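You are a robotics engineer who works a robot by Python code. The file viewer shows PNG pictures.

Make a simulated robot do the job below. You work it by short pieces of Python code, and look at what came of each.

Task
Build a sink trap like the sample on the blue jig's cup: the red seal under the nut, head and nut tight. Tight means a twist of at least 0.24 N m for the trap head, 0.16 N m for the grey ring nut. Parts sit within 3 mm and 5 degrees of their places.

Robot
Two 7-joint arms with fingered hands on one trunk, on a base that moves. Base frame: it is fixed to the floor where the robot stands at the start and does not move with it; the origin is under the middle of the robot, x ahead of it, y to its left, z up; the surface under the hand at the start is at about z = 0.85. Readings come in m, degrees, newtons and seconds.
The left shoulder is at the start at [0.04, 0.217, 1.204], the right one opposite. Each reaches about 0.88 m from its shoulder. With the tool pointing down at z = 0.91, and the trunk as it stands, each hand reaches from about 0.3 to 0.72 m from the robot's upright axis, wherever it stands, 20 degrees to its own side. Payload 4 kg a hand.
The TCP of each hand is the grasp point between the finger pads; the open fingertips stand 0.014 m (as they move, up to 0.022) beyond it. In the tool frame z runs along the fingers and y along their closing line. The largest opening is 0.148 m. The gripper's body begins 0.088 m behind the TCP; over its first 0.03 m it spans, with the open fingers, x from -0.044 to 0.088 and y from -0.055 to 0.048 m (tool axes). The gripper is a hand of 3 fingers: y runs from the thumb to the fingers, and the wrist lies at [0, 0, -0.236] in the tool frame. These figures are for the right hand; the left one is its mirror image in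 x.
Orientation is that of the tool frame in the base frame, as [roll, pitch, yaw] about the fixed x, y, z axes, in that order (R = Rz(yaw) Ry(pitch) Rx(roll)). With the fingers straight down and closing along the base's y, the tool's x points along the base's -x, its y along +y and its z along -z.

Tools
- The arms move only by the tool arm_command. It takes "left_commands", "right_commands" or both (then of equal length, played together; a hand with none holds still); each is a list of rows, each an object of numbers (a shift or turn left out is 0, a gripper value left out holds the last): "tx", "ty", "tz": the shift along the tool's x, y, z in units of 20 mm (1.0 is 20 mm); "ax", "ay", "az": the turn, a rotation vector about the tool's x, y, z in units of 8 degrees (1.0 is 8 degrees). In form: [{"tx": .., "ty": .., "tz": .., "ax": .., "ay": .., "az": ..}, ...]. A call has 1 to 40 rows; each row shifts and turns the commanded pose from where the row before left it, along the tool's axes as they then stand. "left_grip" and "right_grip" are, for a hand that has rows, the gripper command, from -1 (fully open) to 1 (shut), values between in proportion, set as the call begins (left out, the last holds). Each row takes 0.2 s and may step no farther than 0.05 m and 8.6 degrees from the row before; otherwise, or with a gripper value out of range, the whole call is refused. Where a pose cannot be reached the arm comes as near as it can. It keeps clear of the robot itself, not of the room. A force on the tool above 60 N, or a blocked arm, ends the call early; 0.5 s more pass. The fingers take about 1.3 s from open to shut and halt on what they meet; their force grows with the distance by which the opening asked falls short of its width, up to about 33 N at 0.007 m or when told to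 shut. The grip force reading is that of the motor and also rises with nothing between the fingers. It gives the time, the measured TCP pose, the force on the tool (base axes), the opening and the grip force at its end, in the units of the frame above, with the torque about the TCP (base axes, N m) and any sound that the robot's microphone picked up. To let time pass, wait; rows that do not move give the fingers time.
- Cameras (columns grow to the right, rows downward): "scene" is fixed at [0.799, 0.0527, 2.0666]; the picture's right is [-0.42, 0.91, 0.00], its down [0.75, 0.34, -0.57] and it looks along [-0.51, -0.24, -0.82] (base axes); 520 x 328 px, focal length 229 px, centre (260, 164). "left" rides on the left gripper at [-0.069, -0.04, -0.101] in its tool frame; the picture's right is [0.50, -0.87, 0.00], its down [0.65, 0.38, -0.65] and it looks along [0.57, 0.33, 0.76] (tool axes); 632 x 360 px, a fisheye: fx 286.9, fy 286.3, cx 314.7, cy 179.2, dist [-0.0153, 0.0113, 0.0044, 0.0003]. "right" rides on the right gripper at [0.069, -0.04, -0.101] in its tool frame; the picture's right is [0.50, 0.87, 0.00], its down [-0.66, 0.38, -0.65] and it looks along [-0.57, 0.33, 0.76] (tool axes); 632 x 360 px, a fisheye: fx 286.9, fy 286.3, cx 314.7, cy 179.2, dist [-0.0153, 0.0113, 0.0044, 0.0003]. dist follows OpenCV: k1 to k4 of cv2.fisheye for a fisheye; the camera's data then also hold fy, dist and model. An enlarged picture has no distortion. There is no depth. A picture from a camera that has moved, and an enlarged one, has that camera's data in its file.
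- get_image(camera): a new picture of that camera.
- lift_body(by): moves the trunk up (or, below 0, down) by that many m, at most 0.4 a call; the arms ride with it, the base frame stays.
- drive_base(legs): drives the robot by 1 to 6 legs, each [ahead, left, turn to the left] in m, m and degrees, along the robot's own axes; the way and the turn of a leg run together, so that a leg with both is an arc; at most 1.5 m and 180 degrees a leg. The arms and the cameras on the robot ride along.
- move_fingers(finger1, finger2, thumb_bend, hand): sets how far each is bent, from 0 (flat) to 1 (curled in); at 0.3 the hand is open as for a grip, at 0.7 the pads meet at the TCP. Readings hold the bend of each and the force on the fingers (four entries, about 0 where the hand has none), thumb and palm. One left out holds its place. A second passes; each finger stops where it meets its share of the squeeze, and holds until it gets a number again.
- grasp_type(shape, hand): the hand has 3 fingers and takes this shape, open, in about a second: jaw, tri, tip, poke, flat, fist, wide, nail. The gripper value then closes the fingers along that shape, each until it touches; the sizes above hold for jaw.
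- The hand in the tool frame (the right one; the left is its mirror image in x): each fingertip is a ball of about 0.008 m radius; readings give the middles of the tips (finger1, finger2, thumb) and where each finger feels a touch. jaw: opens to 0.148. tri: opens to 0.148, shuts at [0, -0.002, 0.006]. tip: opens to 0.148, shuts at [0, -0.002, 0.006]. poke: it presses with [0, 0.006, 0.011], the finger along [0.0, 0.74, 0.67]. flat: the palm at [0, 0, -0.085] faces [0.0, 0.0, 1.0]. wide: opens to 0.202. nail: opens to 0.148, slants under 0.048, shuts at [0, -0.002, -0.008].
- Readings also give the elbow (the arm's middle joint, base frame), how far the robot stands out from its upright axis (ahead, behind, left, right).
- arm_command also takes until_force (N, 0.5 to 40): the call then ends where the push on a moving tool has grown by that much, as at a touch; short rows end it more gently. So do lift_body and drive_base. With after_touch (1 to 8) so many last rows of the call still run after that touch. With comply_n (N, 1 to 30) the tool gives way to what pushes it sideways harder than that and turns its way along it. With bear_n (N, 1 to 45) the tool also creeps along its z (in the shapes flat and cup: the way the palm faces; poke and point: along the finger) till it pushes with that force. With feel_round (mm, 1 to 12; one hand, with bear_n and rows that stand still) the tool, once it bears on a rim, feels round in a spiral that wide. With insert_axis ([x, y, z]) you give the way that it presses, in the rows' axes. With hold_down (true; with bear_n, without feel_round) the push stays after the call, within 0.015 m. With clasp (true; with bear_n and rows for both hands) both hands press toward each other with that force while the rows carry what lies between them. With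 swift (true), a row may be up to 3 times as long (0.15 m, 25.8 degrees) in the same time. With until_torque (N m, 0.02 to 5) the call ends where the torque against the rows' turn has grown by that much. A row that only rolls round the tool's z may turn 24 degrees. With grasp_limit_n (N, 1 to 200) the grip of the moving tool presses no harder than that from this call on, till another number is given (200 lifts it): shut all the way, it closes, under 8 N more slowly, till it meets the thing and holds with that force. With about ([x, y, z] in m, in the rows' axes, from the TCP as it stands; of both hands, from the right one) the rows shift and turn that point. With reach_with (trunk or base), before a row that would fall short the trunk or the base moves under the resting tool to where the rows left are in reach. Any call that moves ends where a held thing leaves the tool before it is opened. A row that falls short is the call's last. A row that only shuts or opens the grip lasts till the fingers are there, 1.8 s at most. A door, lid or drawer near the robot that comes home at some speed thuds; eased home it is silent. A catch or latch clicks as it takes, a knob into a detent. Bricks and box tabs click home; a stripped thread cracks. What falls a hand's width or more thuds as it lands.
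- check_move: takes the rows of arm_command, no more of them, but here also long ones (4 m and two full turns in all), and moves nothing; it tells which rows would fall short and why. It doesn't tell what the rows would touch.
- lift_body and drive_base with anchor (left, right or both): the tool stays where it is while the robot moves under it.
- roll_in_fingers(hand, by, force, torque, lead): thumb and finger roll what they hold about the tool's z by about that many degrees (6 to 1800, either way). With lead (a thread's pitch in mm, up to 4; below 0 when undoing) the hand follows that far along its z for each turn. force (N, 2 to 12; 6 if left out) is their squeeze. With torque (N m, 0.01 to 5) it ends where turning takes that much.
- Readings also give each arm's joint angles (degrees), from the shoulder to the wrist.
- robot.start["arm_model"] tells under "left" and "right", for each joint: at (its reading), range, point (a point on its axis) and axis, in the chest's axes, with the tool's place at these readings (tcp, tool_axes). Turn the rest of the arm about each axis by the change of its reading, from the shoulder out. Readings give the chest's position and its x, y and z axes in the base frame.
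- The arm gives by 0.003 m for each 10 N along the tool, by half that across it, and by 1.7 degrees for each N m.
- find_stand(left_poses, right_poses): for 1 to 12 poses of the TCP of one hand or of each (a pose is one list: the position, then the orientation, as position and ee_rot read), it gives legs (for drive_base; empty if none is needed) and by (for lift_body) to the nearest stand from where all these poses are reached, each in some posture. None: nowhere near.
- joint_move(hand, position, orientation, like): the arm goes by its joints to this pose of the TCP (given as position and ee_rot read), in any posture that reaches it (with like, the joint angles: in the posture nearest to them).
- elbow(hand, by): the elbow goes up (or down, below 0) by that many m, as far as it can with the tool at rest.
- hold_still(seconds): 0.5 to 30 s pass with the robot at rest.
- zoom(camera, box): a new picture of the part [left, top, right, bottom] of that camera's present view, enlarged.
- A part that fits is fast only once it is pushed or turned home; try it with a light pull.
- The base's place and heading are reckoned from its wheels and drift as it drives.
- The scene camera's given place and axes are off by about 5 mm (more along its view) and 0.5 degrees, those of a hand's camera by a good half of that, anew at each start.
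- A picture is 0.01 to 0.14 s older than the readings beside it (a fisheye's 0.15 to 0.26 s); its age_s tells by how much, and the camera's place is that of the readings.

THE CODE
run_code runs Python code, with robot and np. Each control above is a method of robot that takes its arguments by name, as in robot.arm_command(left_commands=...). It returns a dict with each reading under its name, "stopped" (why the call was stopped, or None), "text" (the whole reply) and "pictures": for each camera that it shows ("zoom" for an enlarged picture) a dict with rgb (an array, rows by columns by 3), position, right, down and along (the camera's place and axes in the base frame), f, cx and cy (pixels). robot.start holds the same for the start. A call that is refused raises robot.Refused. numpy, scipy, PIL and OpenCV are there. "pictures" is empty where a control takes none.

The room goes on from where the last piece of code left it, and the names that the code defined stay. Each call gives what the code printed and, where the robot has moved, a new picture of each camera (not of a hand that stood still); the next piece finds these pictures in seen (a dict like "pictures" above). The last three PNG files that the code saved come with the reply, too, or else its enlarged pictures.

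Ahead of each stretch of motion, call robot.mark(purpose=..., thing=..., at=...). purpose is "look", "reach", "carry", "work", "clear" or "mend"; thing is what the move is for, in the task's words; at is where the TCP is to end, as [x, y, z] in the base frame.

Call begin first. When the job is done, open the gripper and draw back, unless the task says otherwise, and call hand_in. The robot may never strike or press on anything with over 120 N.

Request:
begin()

```text
The code runs in /workdir/runs/start0.
time: 0.0
left_position: [0.4763, 0.1053, 1.121]
left_ee_rot: [-179.9, 0.0, -179.9]
left_force: [0.6, -0.6, -0.9]
left_ft_torque: [-0.04, 0.04, 0.04]
left_grip_width: 0.1478
left_gripper_force: 0.1
left_shape: jaw
left_bend: [0.3, 0.3, 0.3]
left_finger forces: [0.1, 0.1, 0.0, 0.0, 0.0, 0.0]
left_fingertips: [[-0.0712, 0.041, 0.0057], [0.0712, 0.0412, 0.0064], [0.0001, -0.082, 0.0061]]
left_joint angles: [110.0, 27.5, -90.4, 98.2, -111.2, 118.3, -58.3]
left_elbow: [0.3566, 0.3581, 1.3181]
right_position: [0.373, -0.2566, 1.1215]
right_ee_rot: [179.9, 0.0, -180.0]
right_force: [0.5, 0.1, -0.3]
right_ft_torque: [-0.01, 0.01, 0.01]
right_grip_width: 0.1477
right_gripper_force: 0.1
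right_shape: jaw
right_bend: [0.3, 0.3, 0.3]
right_finger forces: [0.0, 0.1, 0.1, 0.1, 0.0, 0.1]
right_fingertips: [[0.0722, 0.0408, 0.0061], [-0.0705, 0.0411, 0.006], [0.0005, -0.0821, 0.0058]]
right_joint angles: [102.1, 54.8, -72.6, 123.8, -121.0, 138.3, 110.9]
right_elbow: [0.2646, -0.4971, 1.2601]
trunk travel left (down, up): [-0.375, 0.131]
robot x, y, heading: [-0.0001, 0.0004, -0.1]
stands out: [0.571, 0.276, 0.419, 0.57]
chest position: [0.0055, -0.0007, 1.2036]
chest axes: [[1.0, 0.0, -0.0044], [0.0, 1.0, 0.0008], [0.0044, -0.0008, 1.0]]
at 0 s; pictures: scene, right, left
```

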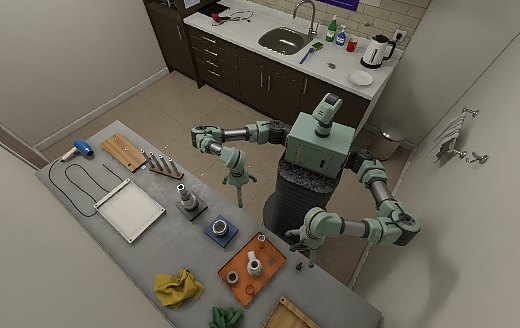

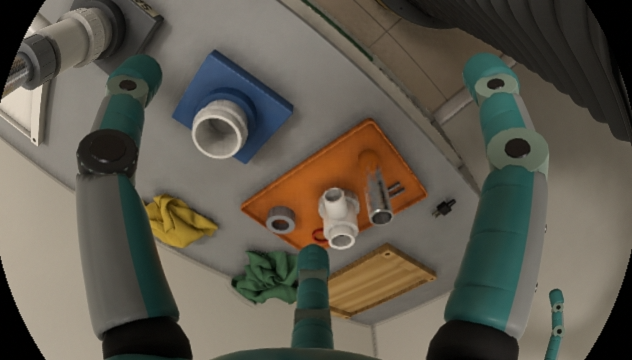

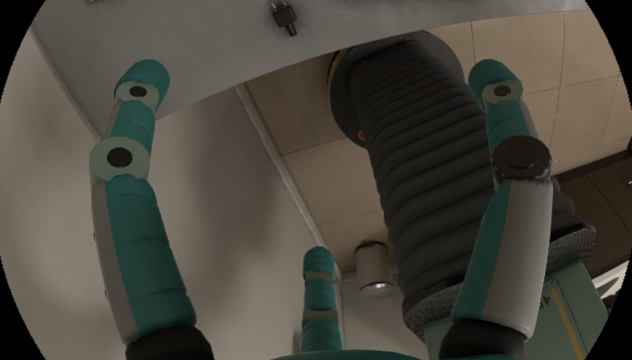

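```python
from PIL import Image
import os
def save(p,name,scale=1):
    im=Image.fromarray(p['rgb'])
    if scale!=1: im=im.resize((int(im.width*scale),int(im.height*scale)),Image.LANCZOS)
    im.save(name)
print(robot.start.keys())
print(robot.start['arm_model'])
for k,p in robot.start['pictures'].items():
    print(k,{a:b for a,b in p.items() if a!='rgb'})
z1=robot.zoom(camera='scene',box=[160,170,300,310])
print(z1['text'])
print({a:(b if a!='rgb' else b.shape) for a,b in z1['pictures']['zoom'].items()})
z2=robot.zoom(camera='scene',box=[215,225,295,305])
z3=robot.zoom(camera='scene',box=[160,170,240,250])
```

```text
dict_keys(['stopped', 'text', 'time', 'left_position', 'left_ee_rot', 'left_force', 'left_ft_torque', 'left_grip_width', 'left_gripper_force', 'left_shape', 'left_bend', 'left_finger forces', 'left_fingertips', 'left_joint angles', 'left_elbow', 'right_position', 'right_ee_rot', 'right_force', 'right_ft_torque', 'right_grip_width', 'right_gripper_force', 'right_shape', 'right_bend', 'right_finger forces', 'right_fingertips', 'right_joint angles', 'right_elbow', 'trunk travel left (down, up)', 'robot x, y, heading', 'stands out', 'chest position', 'chest axes', 'pictures', 'arm_model'])
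{'left': {'at': [110.05, 27.49, -90.39, 98.2, -111.23, 118.34, -58.26], 'range': [[-66.0, 170.0], [-23.0, 147.0], [-147.0, 147.0], [2.0, 144.0], [-164.0, 164.0], [-164.0, 164.0], [-172.0, 172.0]], 'point': [[0.0348, 0.1474, 0.0009], [0.0348, 0.2175, 0.0008], [0.1259, 0.2681, 0.0345], [0.3517, 0.3595, 0.1177], [0.4061, 0.2856, 0.1372], [0.4651, 0.1073, 0.1578], [0.4655, 0.1073, 0.1028]], 'axis': [[0.0, -1.0, 0.0008], [-0.3469, 0.0007, 0.9379], [-0.832, -0.4619, -0.3073], [0.3439, 0.0053, -0.939], [-0.3121, 0.9438, -0.109], [0.4509, 0.7372, 0.5032], [-0.0079, 0.0008, 1.0]], 'slides': [False, False, False, False, False, False, False], 'tcp': [0.4669, 0.1071, -0.0779], 'tool_axes': [[-1.0, -0.001, -0.0079], [-0.001, 1.0, -0.0008], [0.0079, -0.0008, -1.0]]}, 'right': {'at': [102.11, 54.76, -72.61, 123.76, -121.03, 138.34, 110.87], 'range': [[-66.0, 170.0], [-23.0, 147.0], [-147.0, 147.0], [2.0, 144.0], [-164.0, 164.0], [-164.0, 164.0], [-172.0, 172.0]], 'point': [[0.0348, -0.1455, 0.0011], [0.0348, -0.2156, 0.0012], [0.0965, -0.3051, 0.0148], [0.2616, -0.4973, 0.0603], [0.311, -0.4275, 0.0987], [0.3614, -0.2552, 0.1577], [0.3618, -0.2552, 0.1027]], 'axis': [[0.0, -1.0, 0.0008], [0.214, -0.0008, -0.9768], [0.5636, -0.8167, 0.1241], [-0.4426, -0.1717, 0.8801], [0.2666, 0.9119, 0.312], [-0.3044, 0.8093, -0.5024], [0.0072, 0.0, -1.0]], 'slides': [False, False, False, False, False, False, False], 'tcp': [0.3631, -0.2552, -0.078], 'tool_axes': [[-1.0, 0.0006, -0.0072], [0.0006, 1.0, 0.0], [0.0072, 0.0, -1.0]]}}
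scene {'position': array([0.799 , 0.0527, 2.0666]), 'right': array([-0.4155,  0.9096,  0.    ]), 'down': array([ 0.7499,  0.3426, -0.5659]), 'along': array([-0.5147, -0.2351, -0.8245]), 'f': 229.0, 'cx': 260.0, 'cy': 164.0, 'age_s': 0.101}
right {'position': array([ 0.3048, -0.2972,  1.2231]), 'right': array([-0.4985,  0.8669,  0.0024]), 'down': array([0.658 , 0.3765, 0.6522]), 'along': array([ 0.5645,  0.3267, -0.758 ]), 'f': 286.9, 'cx': 314.7, 'cy': 179.2, 'fy': 286.3, 'dist': array([-0.0153,  0.0113,  0.0044,  0.0003]), 'model': 'fisheye', 'age_s': 0.18}
left {'position': array([0.5447, 0.0652, 1.224 ]), 'right': array([-4.983e-01, -8.670e-01, -3.000e-04]), 'down': array([-0.6554,  0.3765,  0.6548]), 'along': array([-0.5676,  0.3264, -0.7558]), 'f': 286.9, 'cx': 314.7, 'cy': 179.2, 'fy': 286.3, 'dist': array([-0.0153,  0.0113,  0.0044,  0.0003]), 'model': 'fisheye', 'age_s': 0.18}
2.34 times; it has an f, cx and cy of its own
{'position': array([0.799 , 0.0527, 2.0666]), 'right': array([-0.4155,  0.9096,  0.    ]), 'down': array([ 0.7499,  0.3426, -0.5659]), 'along': array([-0.5147, -0.2351, -0.8245]), 'f': 536.4, 'cx': 330.3, 'cy': -14.1, 'age_s': 0.101, 'rgb': (328, 520, 3)}
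at 0 s; pictures: 002_zoom.png, 003_zoom.png, 004_zoom.png
```

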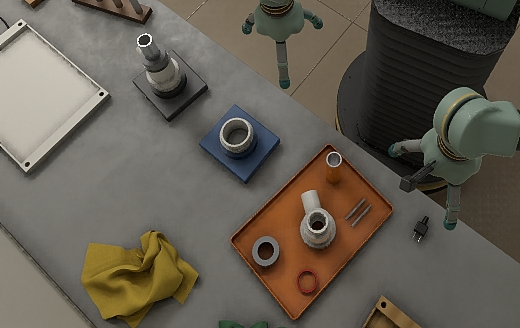

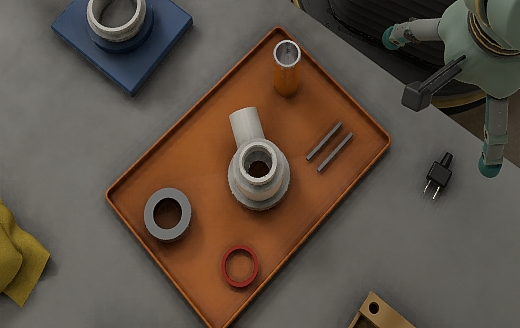

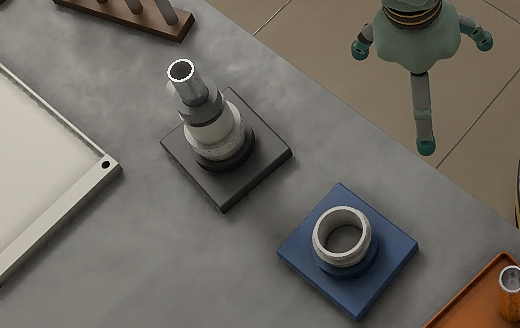

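```python
Z={}
def zoom(cam,box,key=None):
    r=robot.zoom(camera=cam,box=box)
    p=r['pictures']['zoom']
    if key: Z[key]=p
    return p
zoom('scene',[165,176,215,226],'s_sample')
zoom('right',[0,0,170,100],'r_sample')
zoom('right',[240,130,440,260],'r_tray')
```

```text
at 0 s; pictures: 005_zoom.png, 006_zoom.png, 007_zoom.png
```

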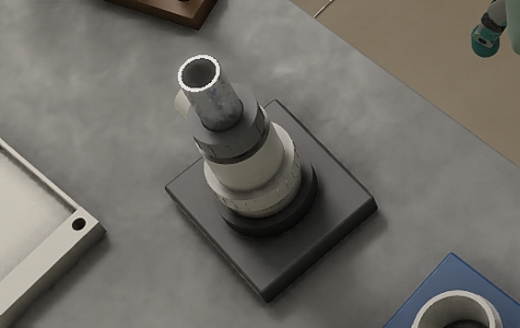

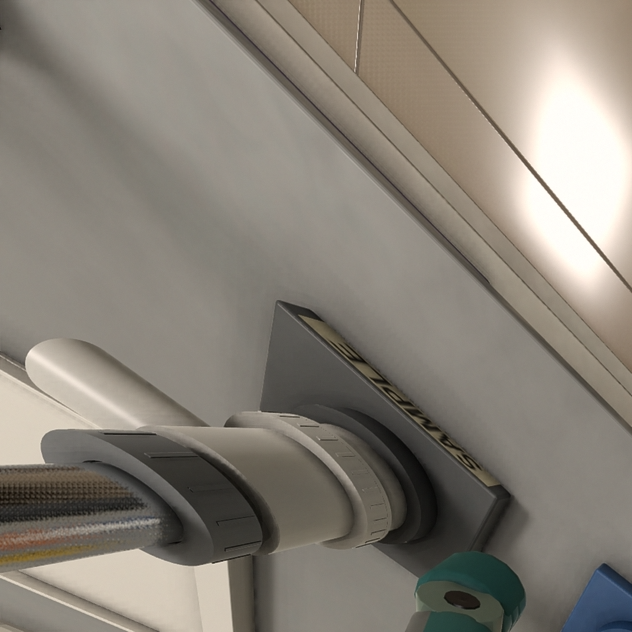

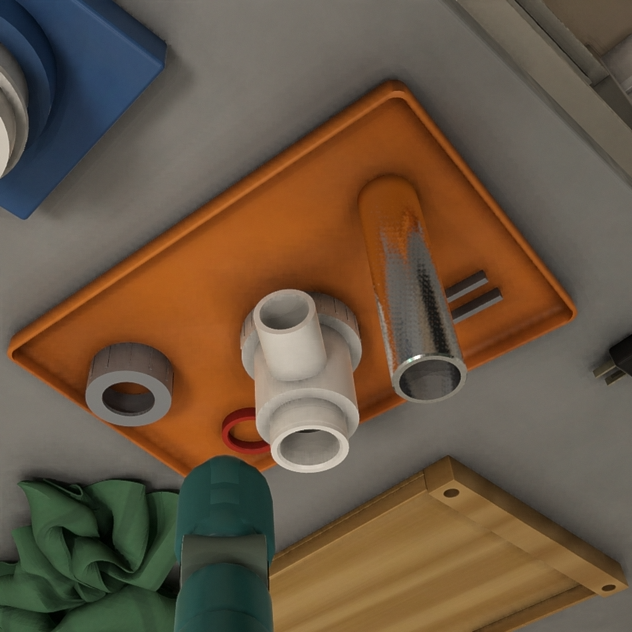

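```python
zoom('right',[165,45,300,170],'r_cup')
zoom('right',[295,175,385,260],'r_head')
zoom('right',[345,140,425,230],'r_tube')
```

```text
at 0 s; pictures: 008_zoom.png, 009_zoom.png, 010_zoom.png
```

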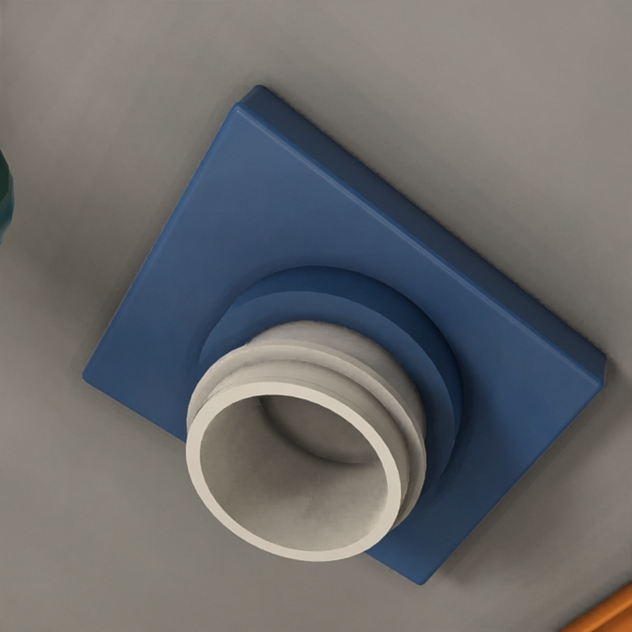

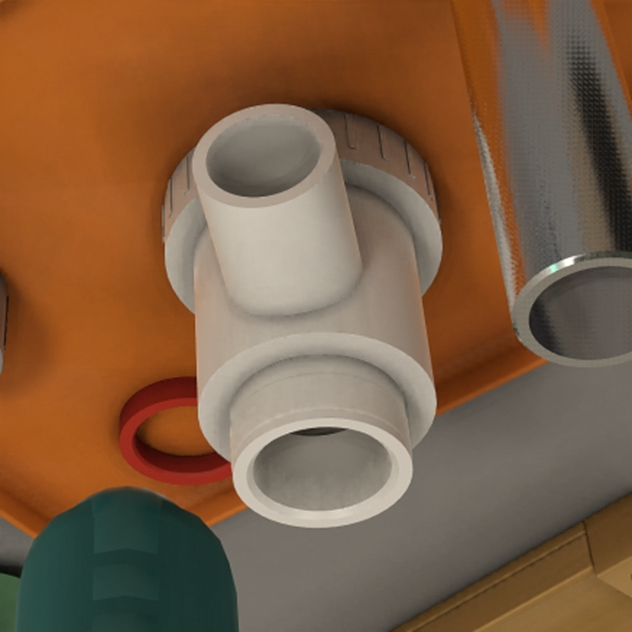

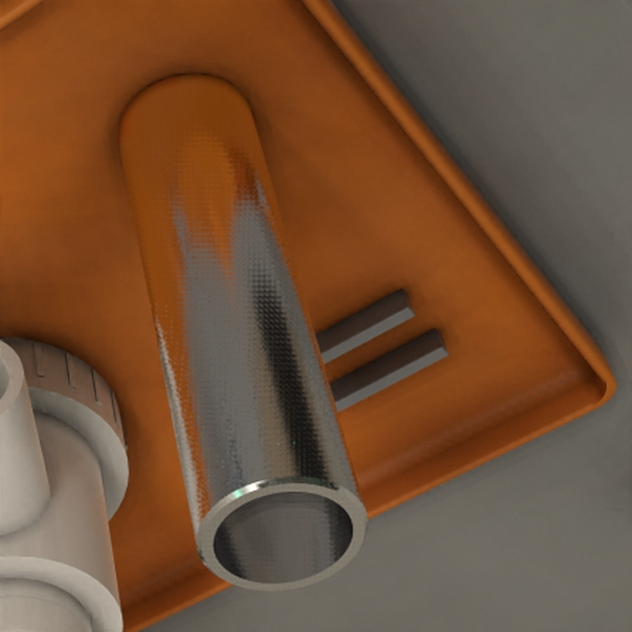

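```python
import cv2
from PIL import ImageDraw
def ray(p,u,v):
    x=(u-p['cx'])/p['f']; y=(v-p['cy'])/p.get('fy',p['f'])
    if p.get('model')=='fisheye':
        pt=cv2.fisheye.undistortPoints(np.array([[[x,y]]],float),np.eye(3),np.array(p['dist'],float))
        x,y=pt[0,0]
    d=x*np.array(p['right'])+y*np.array(p['down'])+np.array(p['along'])
    return np.array(p['position']),d/np.linalg.norm(d)
def proj(p,X):
    X=np.atleast_2d(X)-p['position']
    x=X@p['right']; y=X@p['down']; z=X@p['along']
    if p.get('model')=='fisheye':
        r=np.hypot(x,y); th=np.arctan2(r,z); k=p['dist']
        td=th*(1+k[0]*th**2+k[1]*th**4+k[2]*th**6+k[3]*th**8)
        return np.c_[p['cx']+p['f']*td*x/r, p['cy']+p['fy']*td*y/r]
    return np.c_[p['cx']+p['f']*x/z,p['cy']+p.get('fy',p['f'])*y/z]
def onz(p,u,v,z):
    o,d=ray(p,u,v); return o+d*(z-o[2])/d[2]
def tri(*obs):
    A=np.zeros((3,3));b=np.zeros(3);rs=[]
    for p,u,v in obs:
        o,d=ray(p,u,v);M=np.eye(3)-np.outer(d,d);A+=M;b+=M@o;rs.append((o,M))
    X=np.linalg.solve(A,b)
    return X,[round(float(np.linalg.norm(M@(X-o))),4) for o,M in rs]
for k,p in Z.items(): print(k,{a:(b if a!='rgb' else b.shape) for a,b in p.items()})
zoom('scene',[196,208,246,252],'s_cup')
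zoom('scene',[230,245,280,285],'s_head')
zoom('scene',[218,265,268,305],'s_nut')
```

```text
s_sample {'position': array([0.799 , 0.0527, 2.0666]), 'right': array([-0.4155,  0.9096,  0.    ]), 'down': array([ 0.7499,  0.3426, -0.5659]), 'along': array([-0.5147, -0.2351, -0.8245]), 'f': 1502.0, 'cx': 719.2, 'cy': -78.7, 'age_s': 0.101, 'rgb': (328, 520, 3)}
r_sample {'position': array([ 0.3048, -0.2972,  1.2231]), 'right': array([-0.4985,  0.8669,  0.0024]), 'down': array([0.658 , 0.3765, 0.6522]), 'along': array([ 0.5645,  0.3267, -0.758 ]), 'f': 345.1, 'cx': 739.9, 'cy': 739.9, 'age_s': 0.18, 'rgb': (632, 632, 3)}
r_tray {'position': array([ 0.3048, -0.2972,  1.2231]), 'right': array([-0.4985,  0.8669,  0.0024]), 'down': array([0.658 , 0.3765, 0.6522]), 'along': array([ 0.5645,  0.3267, -0.758 ]), 'f': 834.0, 'cx': 229.1, 'cy': 263.4, 'age_s': 0.18, 'rgb': (632, 632, 3)}
r_cup {'position': array([ 0.3048, -0.2972,  1.2231]), 'right': array([-0.4985,  0.8669,  0.0024]), 'down': array([0.658 , 0.3765, 0.6522]), 'along': array([ 0.5645,  0.3267, -0.758 ]), 'f': 1087.4, 'cx': 687.7, 'cy': 642.1, 'age_s': 0.18, 'rgb': (632, 632, 3)}
r_head {'position': array([ 0.3048, -0.2972,  1.2231]), 'right': array([-0.4985,  0.8669,  0.0024]), 'down': array([0.658 , 0.3765, 0.6522]), 'along': array([ 0.5645,  0.3267, -0.758 ]), 'f': 1924.3, 'cx': 135.9, 'cy': 44.5, 'age_s': 0.18, 'rgb': (632, 632, 3)}
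r_tube {'position': array([ 0.3048, -0.2972,  1.2231]), 'right': array([-0.4985,  0.8669,  0.0024]), 'down': array([0.658 , 0.3765, 0.6522]), 'along': array([ 0.5645,  0.3267, -0.758 ]), 'f': 1888.0, 'cx': -171.6, 'cy': 274.6, 'age_s': 0.18, 'rgb': (632, 632, 3)}
at 0 s; pictures: 011_zoom.png, 012_zoom.png, 013_zoom.png
```

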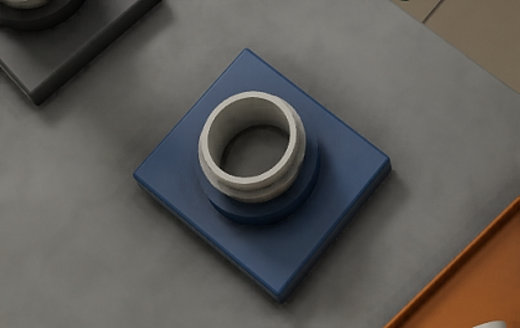

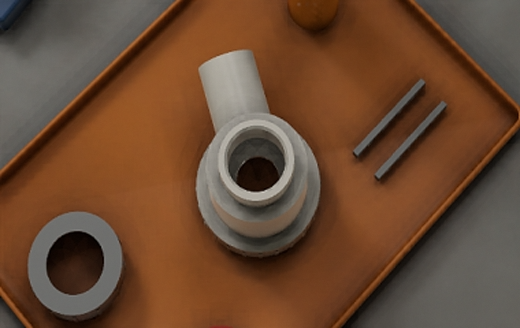

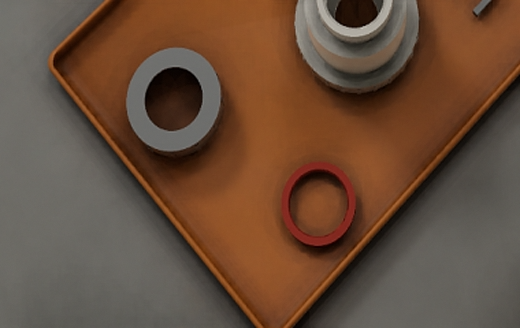

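```python
zoom('scene',[240,226,286,262],'s_tube')
zoom('right',[255,195,340,255],'r_nut')
np.set_printoptions(precision=4,suppress=True)
print('cup',tri((Z['s_cup'],251,138),(Z['r_cup'],293,471)))
print('headtop',tri((Z['s_head'],256,160),(Z['r_head'],322,471)))
print('nut',tri((Z['s_nut'],173,99),(Z['r_tray'],128,398)))
print('seal',tri((Z['s_nut'],318,203),(Z['r_head'],185,425)))
print('jig corners',tri((Z['s_cup'],246,49),(Z['r_cup'],240,105)),tri((Z['s_cup'],389,158),(Z['r_cup'],601,383)),tri((Z['s_cup'],134,175),(Z['r_cup'],84,376)),tri((Z['s_cup'],280,296),(Z['r_cup'],421,583)))
```

```text
cup (array([ 0.524 , -0.3063,  0.9248]), [0.0075, 0.0075])
headtop (array([ 0.6154, -0.062 ,  0.934 ]), [0.0028, 0.0028])
nut (array([ 0.6984, -0.1411,  0.8696]), [0.0038, 0.0038])
seal (array([ 0.7096, -0.0425,  0.8482]), [0.003, 0.003])
jig corners (array([ 0.4511, -0.3625,  0.8624]), [0.0068, 0.0068]) (array([ 0.4805, -0.2259,  0.859 ]), [0.0051, 0.0051]) (array([ 0.5665, -0.3858,  0.8666]), [0.0069, 0.0069]) (array([ 0.5971, -0.2495,  0.8632]), [0.0059, 0.0059])
at 0 s; pictures: 014_zoom.png, 015_zoom.png
```

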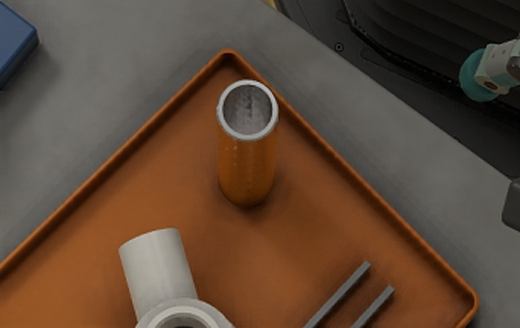

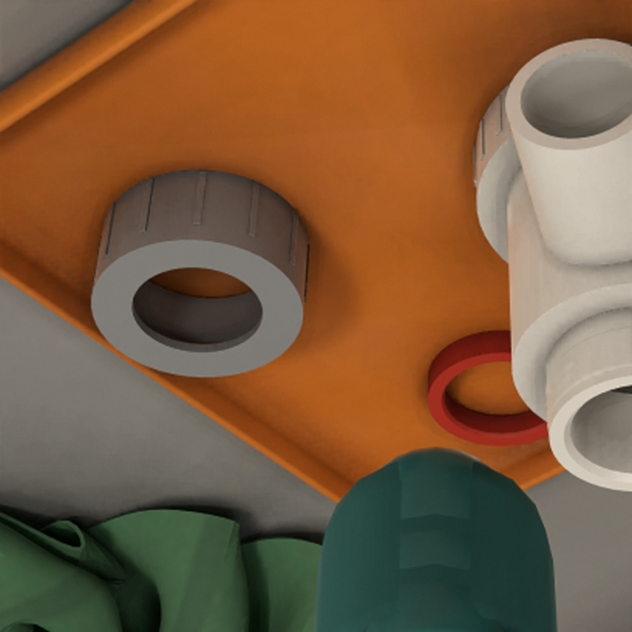

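```python
from scipy.spatial.transform import Rotation as Rot
def RR(e): return Rot.from_euler('xyz',e,degrees=True).as_matrix()
def tips_world(r,h):
    R=RR(r[h+'_ee_rot']); return np.array(r[h+'_position'])+np.array(r[h+'_fingertips'])@R.T
def overlay(p,name,pts=(),curves=(),scale=2,crop=None):
    im=Image.fromarray(p['rgb']).resize((p['rgb'].shape[1]*scale,p['rgb'].shape[0]*scale),Image.LANCZOS)
    d=ImageDraw.Draw(im)
    for X in pts:
        u,v=(proj(p,X)[0]+0.5)*scale
        d.line([u-6,v,u+6,v],fill=(255,0,0));d.line([u,v-6,u,v+6],fill=(255,0,0))
    for C in curves:
        uv=(proj(p,C)+0.5)*scale
        for u,v in uv: d.ellipse([u-0.8,v-0.8,u+0.8,v+0.8],fill=(0,255,0))
    if crop: im=im.crop([c*scale for c in crop])
    im.save(name)
S=robot.start
zoom('scene',[215,165,270,212],'s_rh')
zoom('scene',[278,225,335,272],'s_lh')
overlay(Z['s_rh'],'a.png',tips_world(S,'right'))
overlay(Z['s_lh'],'b.png',tips_world(S,'left'))
overlay(S['pictures']['right'],'c.png',list(tips_world(S,'right'))+list(tips_world(S,'left')))
print(proj(Z['s_rh'],tips_world(S,'right')),proj(Z['s_lh'],tips_world(S,'left')))
```

```text
[[328.2226  98.1886]
 [232.8267 271.763 ]
 [121.3461 115.9016]] [[275.503  258.4145]
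 [347.314   30.0185]
 [114.5767  52.312 ]]
at 0 s; pictures: a.png, b.png, c.png
```

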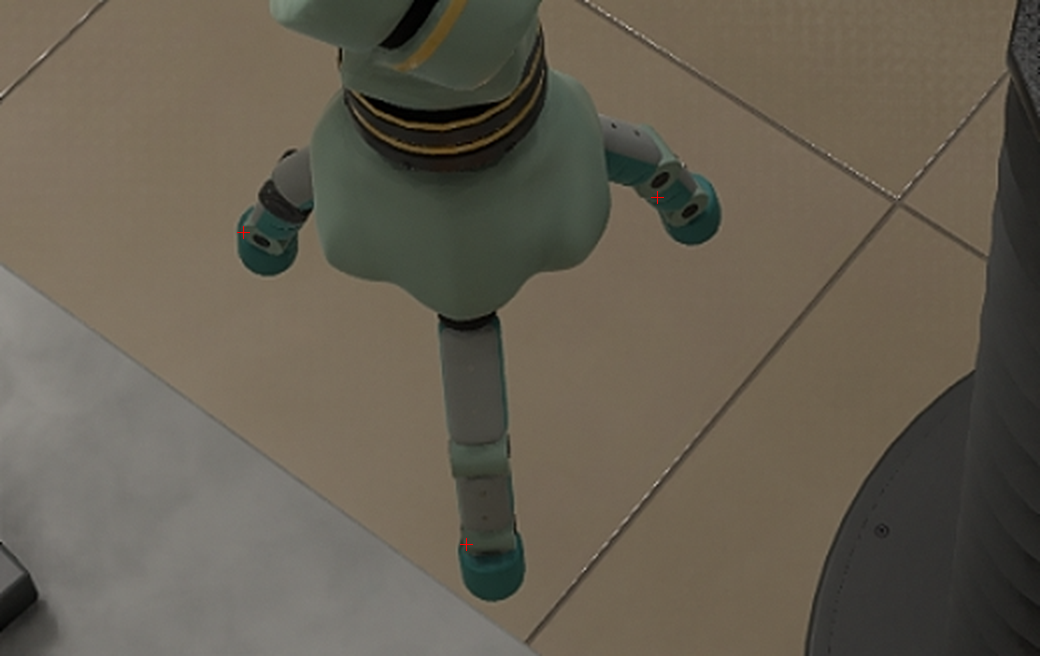

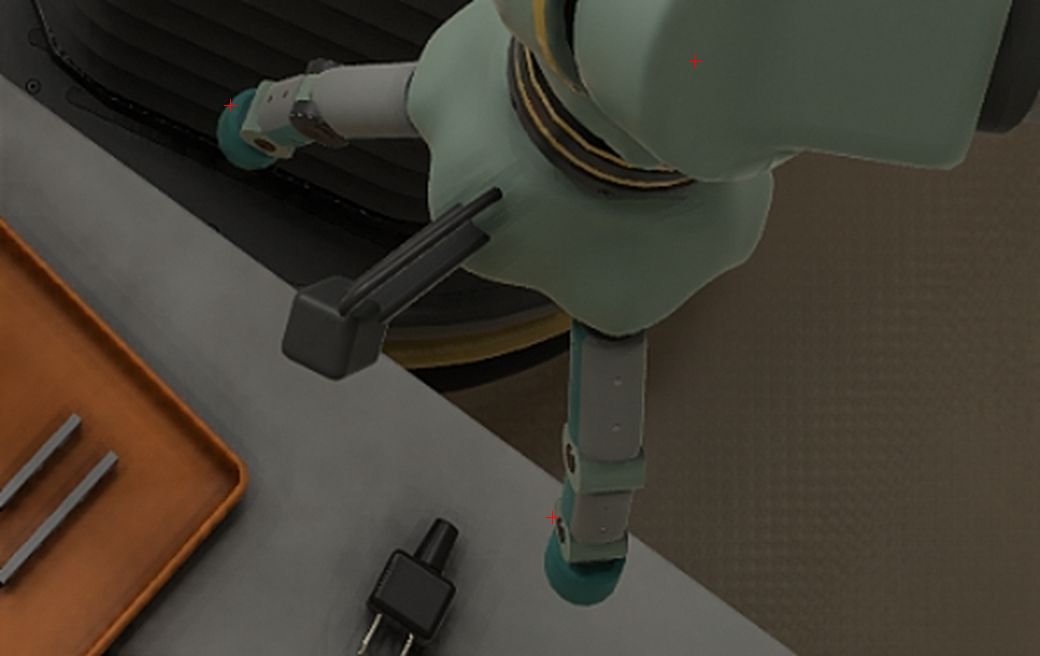

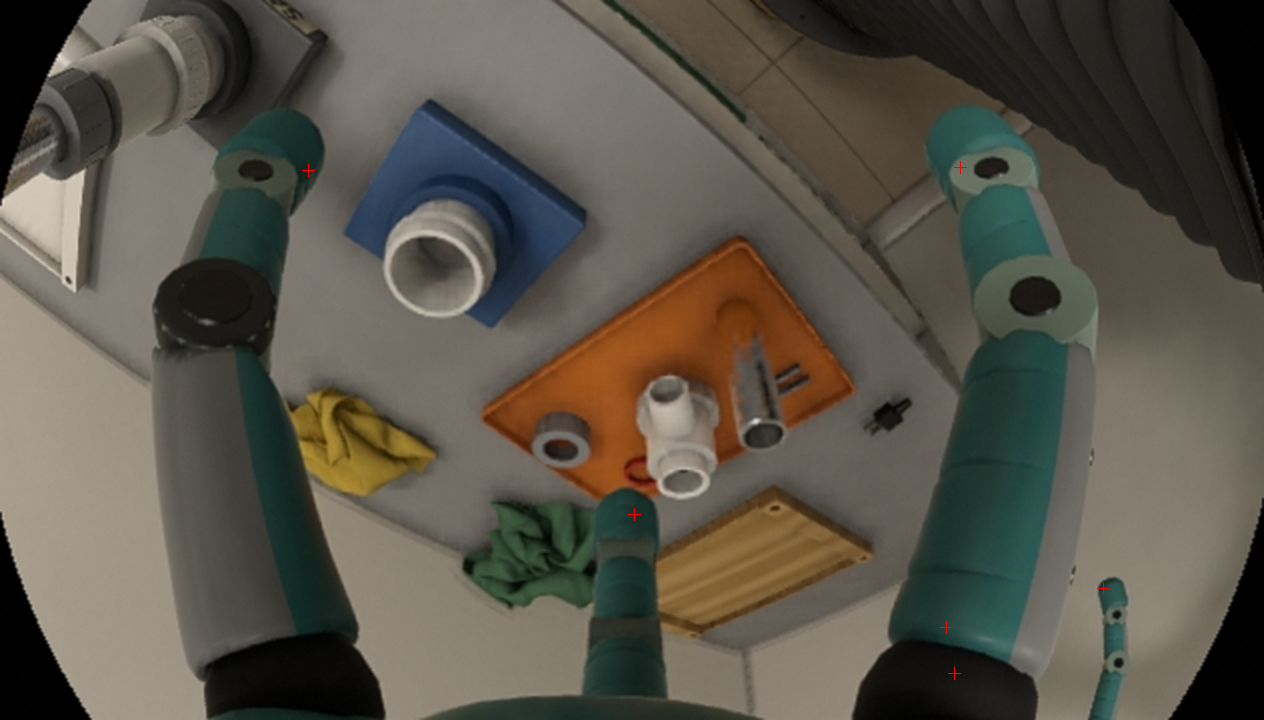

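```python
from scipy.optimize import least_squares
def corr(p,d):
    # d: 3 shift (cam axes, m), 3 rot (cam axes, rad)
    B=np.array([p['right'],p['down'],p['along']]).T
    U,_,Vt=np.linalg.svd(B);B=U@Vt
    q=dict(p); q['position']=np.array(p['position'])+B@d[:3]
    B2=B@Rot.from_rotvec(d[3:6]).as_matrix()
    q['right'],q['down'],q['along']=B2.T
    return q
R0=S['pictures']['right']
obs=[
 [('s','s_cup',251,138),('r','r_cup',293,471)],
 [('s','s_head',256,160),('r','r_head',322,471)],
 [('s','s_nut',173,99),('r','r_nut',197,307)],
 [('s','s_cup',246,49),('r','r_cup',240,105)],
 [('s','s_cup',389,158),('r','r_cup',601,383)],
 [('s','s_cup',134,175),('r','r_cup',84,376)],
 [('s','s_cup',280,296),('r','r_cup',421,583)],
 [('s','s_tube',247,110),('r','r_tube',282,535)],
 [('s','s_head',422,82),('r','r_tube',408,311)],
 [('s','s_head',443,103),('r','r_tube',443,351)],
 [('s','s_sample',274,99),('r','r_sample',278,303)],
 [('s','s_sample',376,200),('r','r_sample',500,497)],
]
tw=list(tips_world(S,'right'))+list(tips_world(S,'left'))
tipobs=[(0,'s_rh',345,104),(1,'s_rh',245.5,283),(2,'s_rh',133,121),(3,'s_lh',291.5,283),(5,'s_lh',124,66)]
cen={0:np.array(S['right_position']),1:np.array(S['left_position'])}
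def res(x):
    ds,dr=x[:6],x[6:12]; rad,dz=x[12:14]; P=x[14:].reshape(-1,3); r=[]
    for X,o in zip(P,obs):
        for c,k,u,v in o:
            r+=list((proj(corr(Z[k],ds if c=='s' else dr),X)[0]-[u,v])/1.5)
    for i,k,u,v in tipobs:
        c=cen[i//3]; e=tw[i]-c; e[2]=0; e/=np.linalg.norm(e)
        r+=list((proj(corr(Z[k],ds),tw[i]+rad*e+[0,0,dz])[0]-[u,v])/2)
    r+=list(ds[:3]/[.005,.005,.008])+list(ds[3:]/np.radians(.5))+list(dr[:3]/.003)+list(dr[3:]/np.radians(.3))+[(rad-.003)/.003,(dz+0.002)/.003]
    r+=list((P[3:7,2]-P[3:7,2].mean())/.0005)+list((P[10:12,2]-P[3:7,2].mean())/.001)
    return np.array(r)
P0=[tri(*[(Z[k],u,v) for c,k,u,v in o])[0] for o in obs]
s=least_squares(res,np.r_[np.zeros(14),np.ravel(P0)])
ds,dr=s.x[:6],s.x[6:12]
print(ds,dr,s.x[12:14],np.sqrt(np.mean(s.fun**2)));print(s.x[14:].reshape(-1,3))
C=lambda k:corr(Z[k],ds if k[0]=='s' else dr)
print('edge',onz(C('s_rh'),0,132,.85),onz(C('s_rh'),265,321,.85),onz(C('s_lh'),398,327,.85))
print('seal',tri((C('s_nut'),318,203),(C('r_nut'),497,394)))
```

```text
[-0.0022 -0.0023  0.0048  0.0041 -0.0083 -0.0095] [ 0.0025  0.0013  0.0057  0.0004 -0.0025  0.0005] [0.0023 0.0016] 0.5002985110505116
[[ 0.5223 -0.309   0.9316]
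 [ 0.6097 -0.0687  0.9401]
 [ 0.6928 -0.1452  0.8757]
 [ 0.4511 -0.3633  0.8712]
 [ 0.4784 -0.2296  0.8713]
 [ 0.5656 -0.3873  0.8712]
 [ 0.5935 -0.2524  0.8712]
 [ 0.4983 -0.085   0.9823]
 [ 0.5128 -0.0044  0.8603]
 [ 0.5186  0.0121  0.8611]
 [ 0.3947 -0.5814  0.8713]
 [ 0.4363 -0.4482  0.8709]]
edge [ 0.3115 -0.55    0.85  ] [ 0.3686 -0.2595  0.85  ] [0.4758 0.2521 0.85  ]
seal (array([ 0.7034, -0.0483,  0.8588]), [0.0007, 0.0007])
at 0 s; pictures: none, as the robot has not moved
```

```python
from scipy.ndimage import map_coordinates, gaussian_filter
def circ(c,r,n=72,a0=0,a1=360):
    a=np.radians(np.linspace(a0,a1,n,endpoint=False)); return np.c_[c[0]+r*np.cos(a),c[1]+r*np.sin(a),np.full(n,c[2])]
def edges(p,c,r,w=5,n=90,minc=4,th=None):
    a=np.linspace(0,2*np.pi,n,endpoint=False) if th is None else th
    f=lambda a:proj(p,np.c_[c[0]+r*np.cos(a),c[1]+r*np.sin(a),np.full(len(a),c[2])])
    uv=f(a); t=f(a+1e-3)-uv; t/=np.linalg.norm(t,axis=1)[:,None]; nn=np.c_[t[:,1],-t[:,0]]
    if '_g' not in p: p['_g']=[gaussian_filter(p['rgb'][...,i].astype(float),0.8) for i in range(3)]
    s=np.arange(-w-1,w+1.01,0.25); out=[]
    H,W=p['rgb'].shape[:2]
    for i in range(len(a)):
        q=uv[i]+s[:,None]*nn[i]
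        if q.min()<1 or q[:,0].max()>W-2 or q[:,1].max()>H-2: continue
        pr=np.array([np.mean([map_coordinates(g,[q[:,1]+k*t[i,1],q[:,0]+k*t[i,0]],order=1,mode='nearest') for k in(-1.5,0,1.5)],0) for g in p['_g']])
        gr=np.linalg.norm(pr[:,8:]-pr[:,:-8],axis=0)/2; j=gr.argmax()
        if gr[j]<minc or j==0 or j==len(gr)-1: continue
        out.append((a[i],*(uv[i]+s[j+4]*nn[i]),*nn[i]))
    return np.array(out).reshape(-1,5)
def cres(p,c,r,E):
    X=np.c_[c[0]+r*np.cos(E[:,0]),c[1]+r*np.sin(E[:,0]),np.full(len(E),c[2])]
    return np.sum((proj(p,X)-E[:,1:3])*E[:,3:5],1)
def fitrings(ps,c,rs,ws=(6,4,2.5,2),fixz=False):
    x=np.r_[c,rs]
    for w in ws:
        Es=[(p,i,edges(p,x[:3],x[3+i],w)) for p in ps for i in range(len(rs))]
        z0=x[2]
        s=least_squares(lambda y:np.concatenate([cres(p,y[:3],y[3+i],E) for p,i,E in Es if len(E)]+[[(y[2]-z0)*(1e5 if fixz else 0)]]),x,loss='cauchy',f_scale=0.7,x_scale=1e-3)
        x=s.x
    return x,float(np.median(np.abs(s.fun))),len(s.fun)
G={}
G['cup']=fitrings([C('s_cup'),C('r_cup')],[.5223,-.309,.9316],[.031,.026])
G['neck']=fitrings([C('s_head'),C('r_head')],[.6097,-.0687,.9401],[.021,.017])
G['nut']=fitrings([C('s_nut'),C('r_nut')],[.6928,-.1452,.8757],[.027,.0168])
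G['tube']=fitrings([C('s_tube'),C('r_tube')],[.4983,-.085,.9823],[.016,.0135],ws=(4,3,2,2))
G['seal']=fitrings([C('s_nut'),C('r_nut')],[.7034,-.0483,.8588],[.0205,.0165],ws=(4,3,2,2))
for k,v in G.items(): print(k,v)
cv=[circ(v[0][:3],r) for v in G.values() for r in v[0][3:]]
overlay(C('r_tray'),'a.png',curves=cv)
overlay(C('r_nut'),'b.png',curves=cv)
overlay(C('r_cup'),'c.png',curves=cv)
```

```text
cup (array([ 0.5218, -0.3092,  0.9321,  0.0301,  0.0279]), 0.034189792036250194, 154)
neck (array([ 0.6094, -0.0689,  0.9399,  0.0212,  0.0164]), 0.2243914016184743, 263)
nut (array([ 0.6926, -0.1451,  0.8769,  0.027 ,  0.0166]), 0.006436439027965322, 360)
tube (array([ 0.4988, -0.0845,  0.9815,  0.0161,  0.0141]), 0.48932400435544876, 258)
seal (array([ 0.7029, -0.0478,  0.8597,  0.0209,  0.0169]), 0.2393565783342938, 236)
at 0 s; pictures: a.png, b.png, c.png
```

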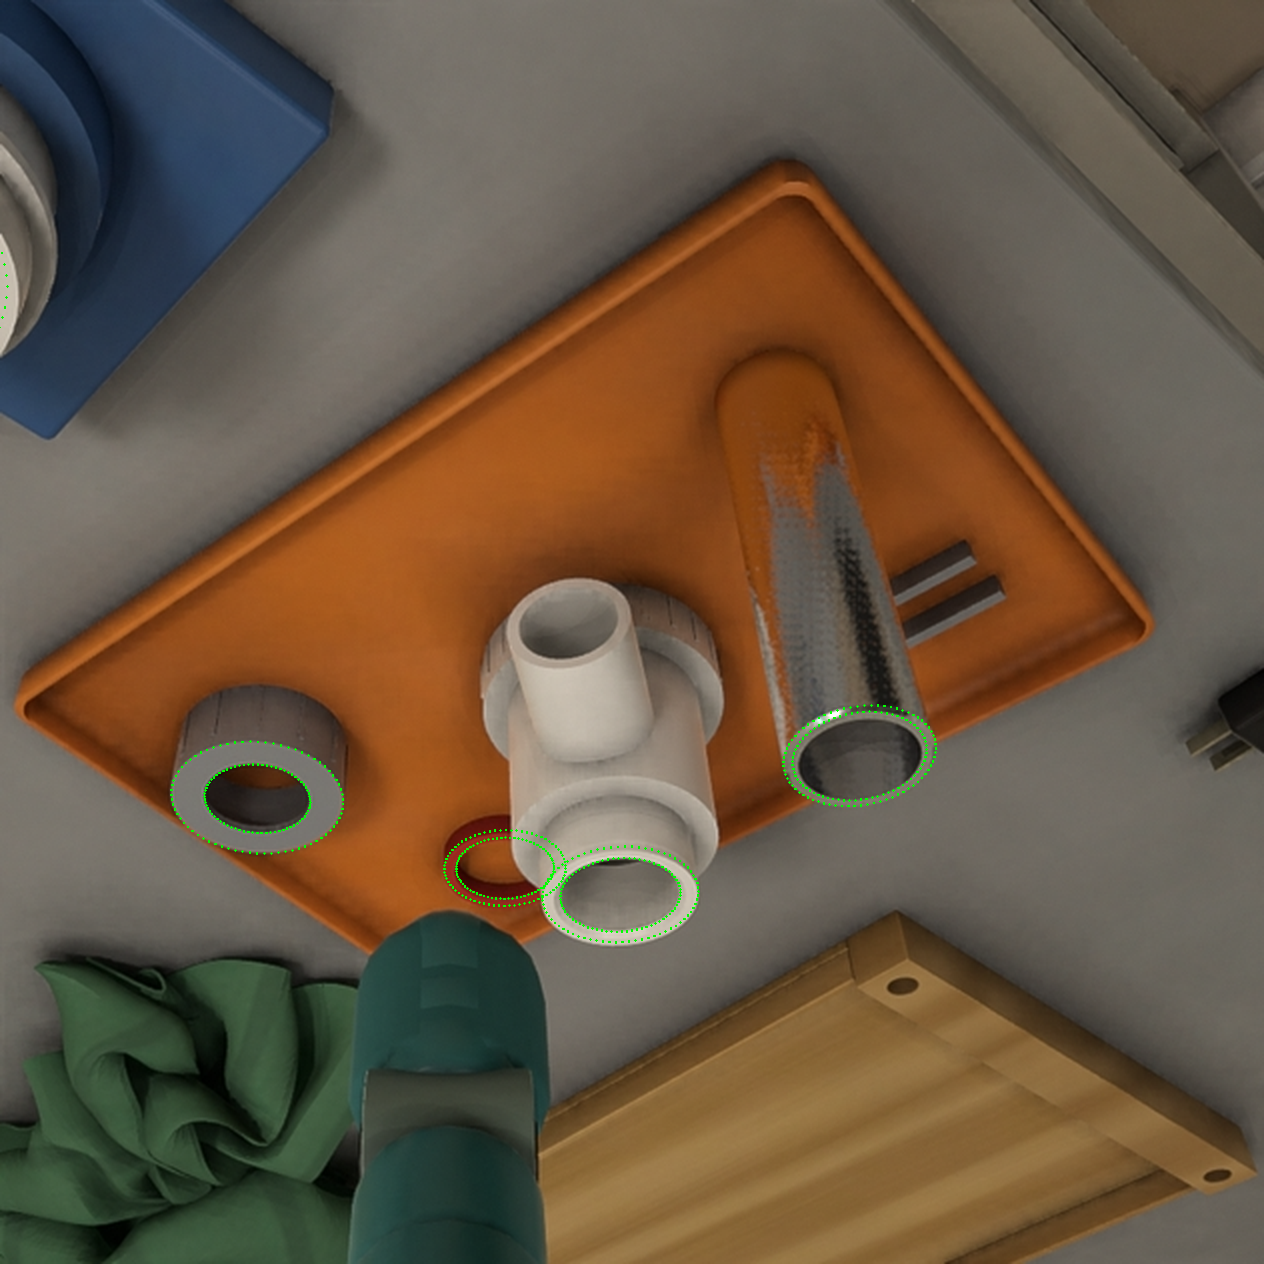

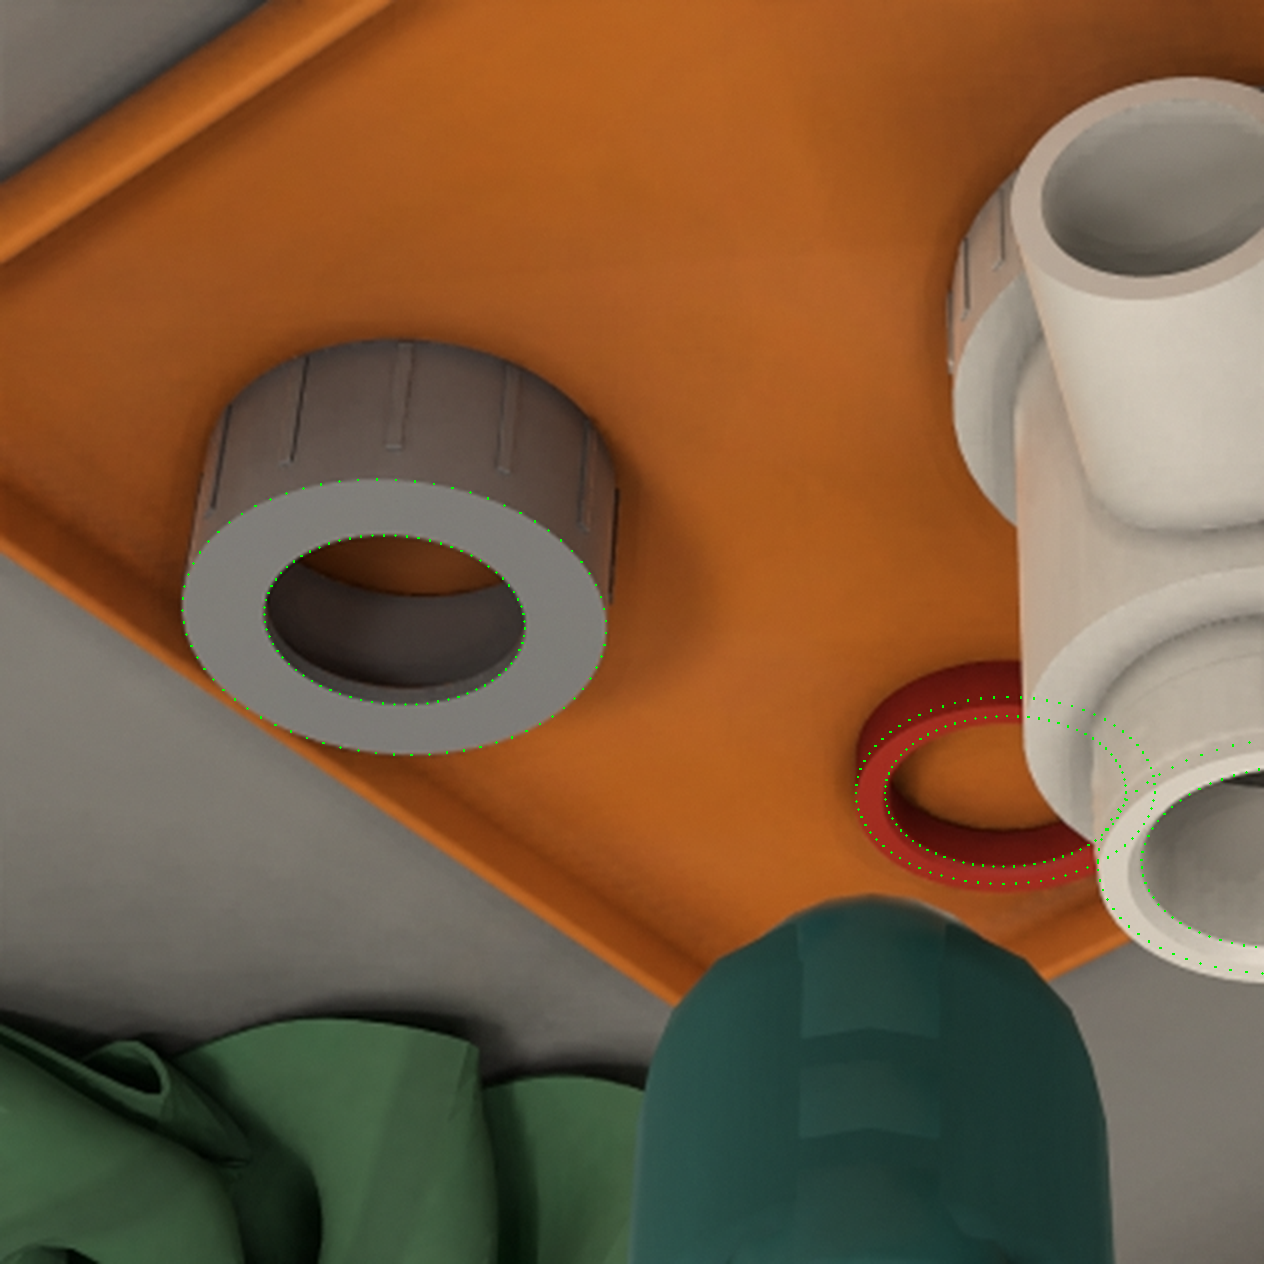

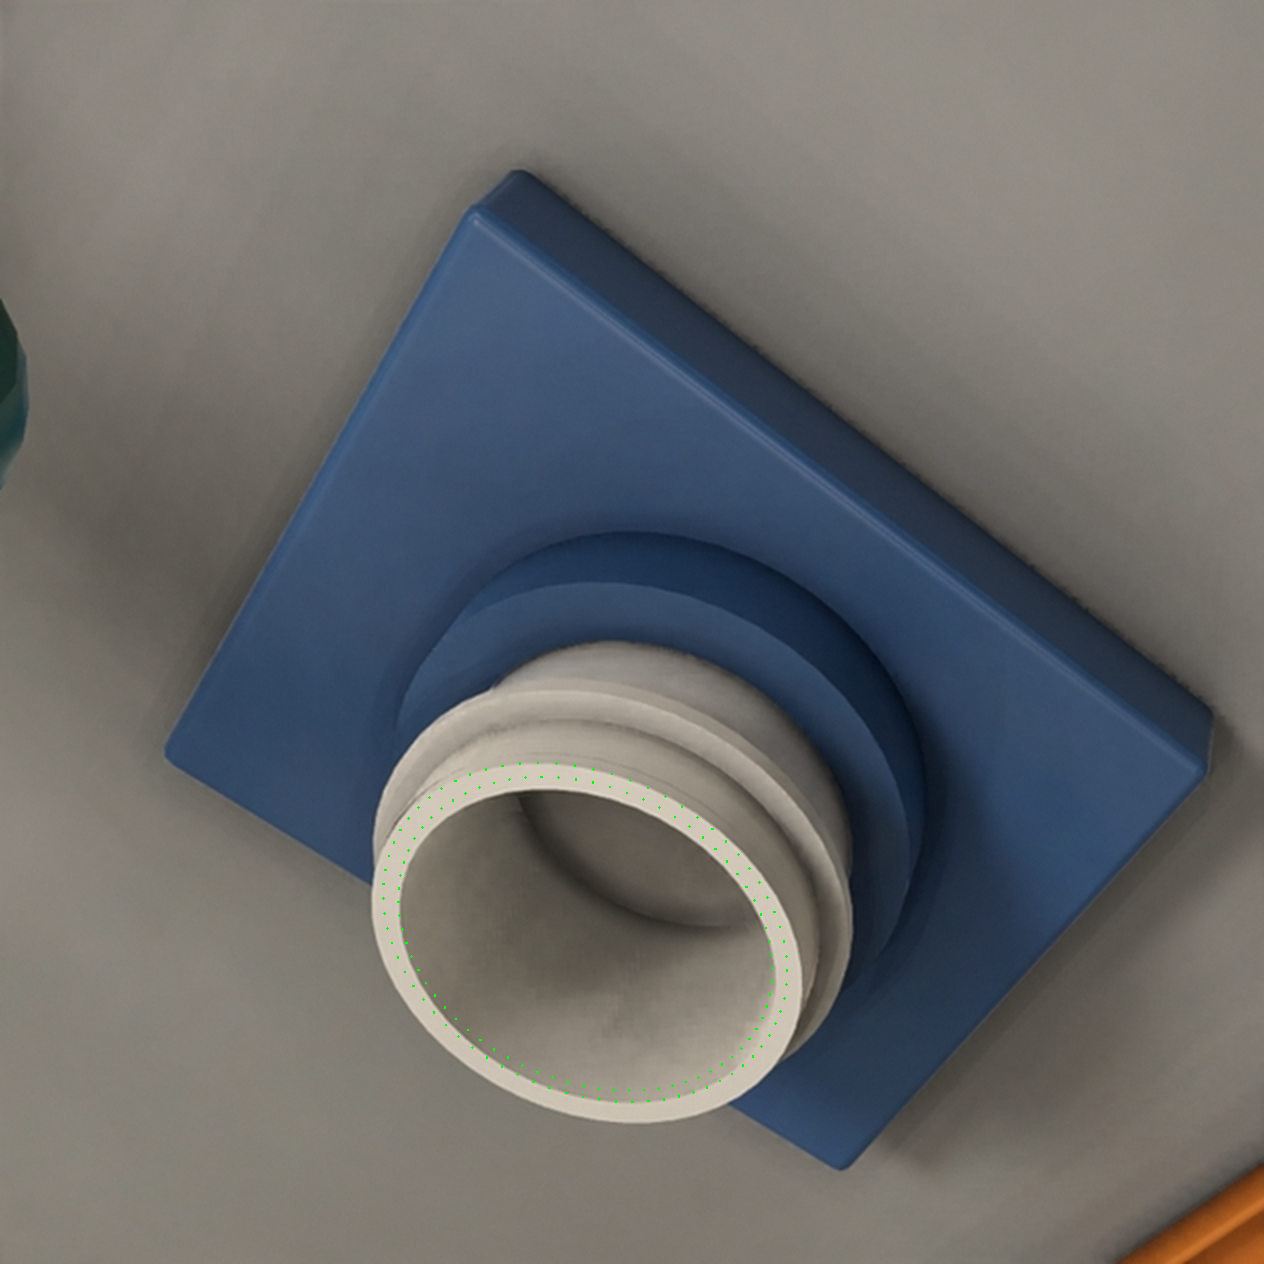

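```python
G['cup']=fitrings([C('s_cup'),C('r_cup')],[.5223,-.309,.9316],[.0335,.029]);print(G['cup'])
def ring_from_pts(ax,pts,r=None):
    # pts: (p,u,v) on a horizontal circle about ax -> z,r
    def f(x): return [np.hypot(*(onz(p,u,v,x[0])[:2]-ax[:2]))-(x[1] if r is None else r) for p,u,v in pts]+[1e-6*x[1]]
    s=least_squares(f,[ax[2],0.03],x_scale=1e-3); return s.x,np.abs(s.fun).max()
hd=G['neck'][0][:3]; p=C('r_head')
print('shoulder',ring_from_pts(hd,[(p,315,333),(p,198,405),(p,436,400),(p,250,347),(p,390,350)]))
print('collar top',ring_from_pts(hd,[(p,165,250),(p,442,235),(p,350,160),(p,400,178),(p,178,210)]))
print('collar bot',ring_from_pts(hd-[0,0,.08],[(p,350,112),(p,400,132),(p,180,160)],r=.0395))
p=C('r_nut')
print('nut bot',ring_from_pts(G['nut'][0][:3]-[0,0,.02],[(p,202,169.5),(p,150,177),(p,255,180)],r=.027))
print('seal bot',ring_from_pts(G['seal'][0][:3]-[0,0,.007],[(p,500,330),(p,470,335)],r=.021))
p=C('r_tube')
print('tube bot',ring_from_pts(G['tube'][0][:3]-[0,0,.13],[(p,188,73),(p,150,82),(p,225,82)],r=.016))
p=C('r_cup')
print('cup flange',ring_from_pts(G['cup'][0][:3]-[0,0,.012],[(p,290,345),(p,350,356),(p,425,455),(p,187,420),(p,220,362)]))
print('outlet end',tri((C('s_head'),226,56),(C('r_head'),267,205)))
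zoom('right',[0,10,120,100],'r_sample2')
zoom('scene',[168,178,204,214],'s_sample2')
```

```text
(array([ 0.5223, -0.3082,  0.9342,  0.032 ,  0.0279]), 0.2468051696984116, 351)
shoulder (array([0.9228, 0.0289]), np.float64(0.0010063743327774766))
collar top (array([0.8711, 0.0367]), np.float64(0.0005077585523503916))
collar bot (array([0.8569, 0.    ]), np.float64(0.0007800208333342551))
nut bot (array([0.853, 0.   ]), np.float64(0.00016384319579058546))
seal bot (array([0.8535, 0.    ]), np.float64(3.697391488126714e-05))
tube bot (array([0.8521, 0.    ]), np.float64(0.0003314036276341782))
cup flange (array([0.9181, 0.0365]), np.float64(0.001041410347472592))
outlet end (array([ 0.5617, -0.1125,  0.9144]), [0.0003, 0.0003])
at 0 s; pictures: 018_zoom.png, 019_zoom.png
```

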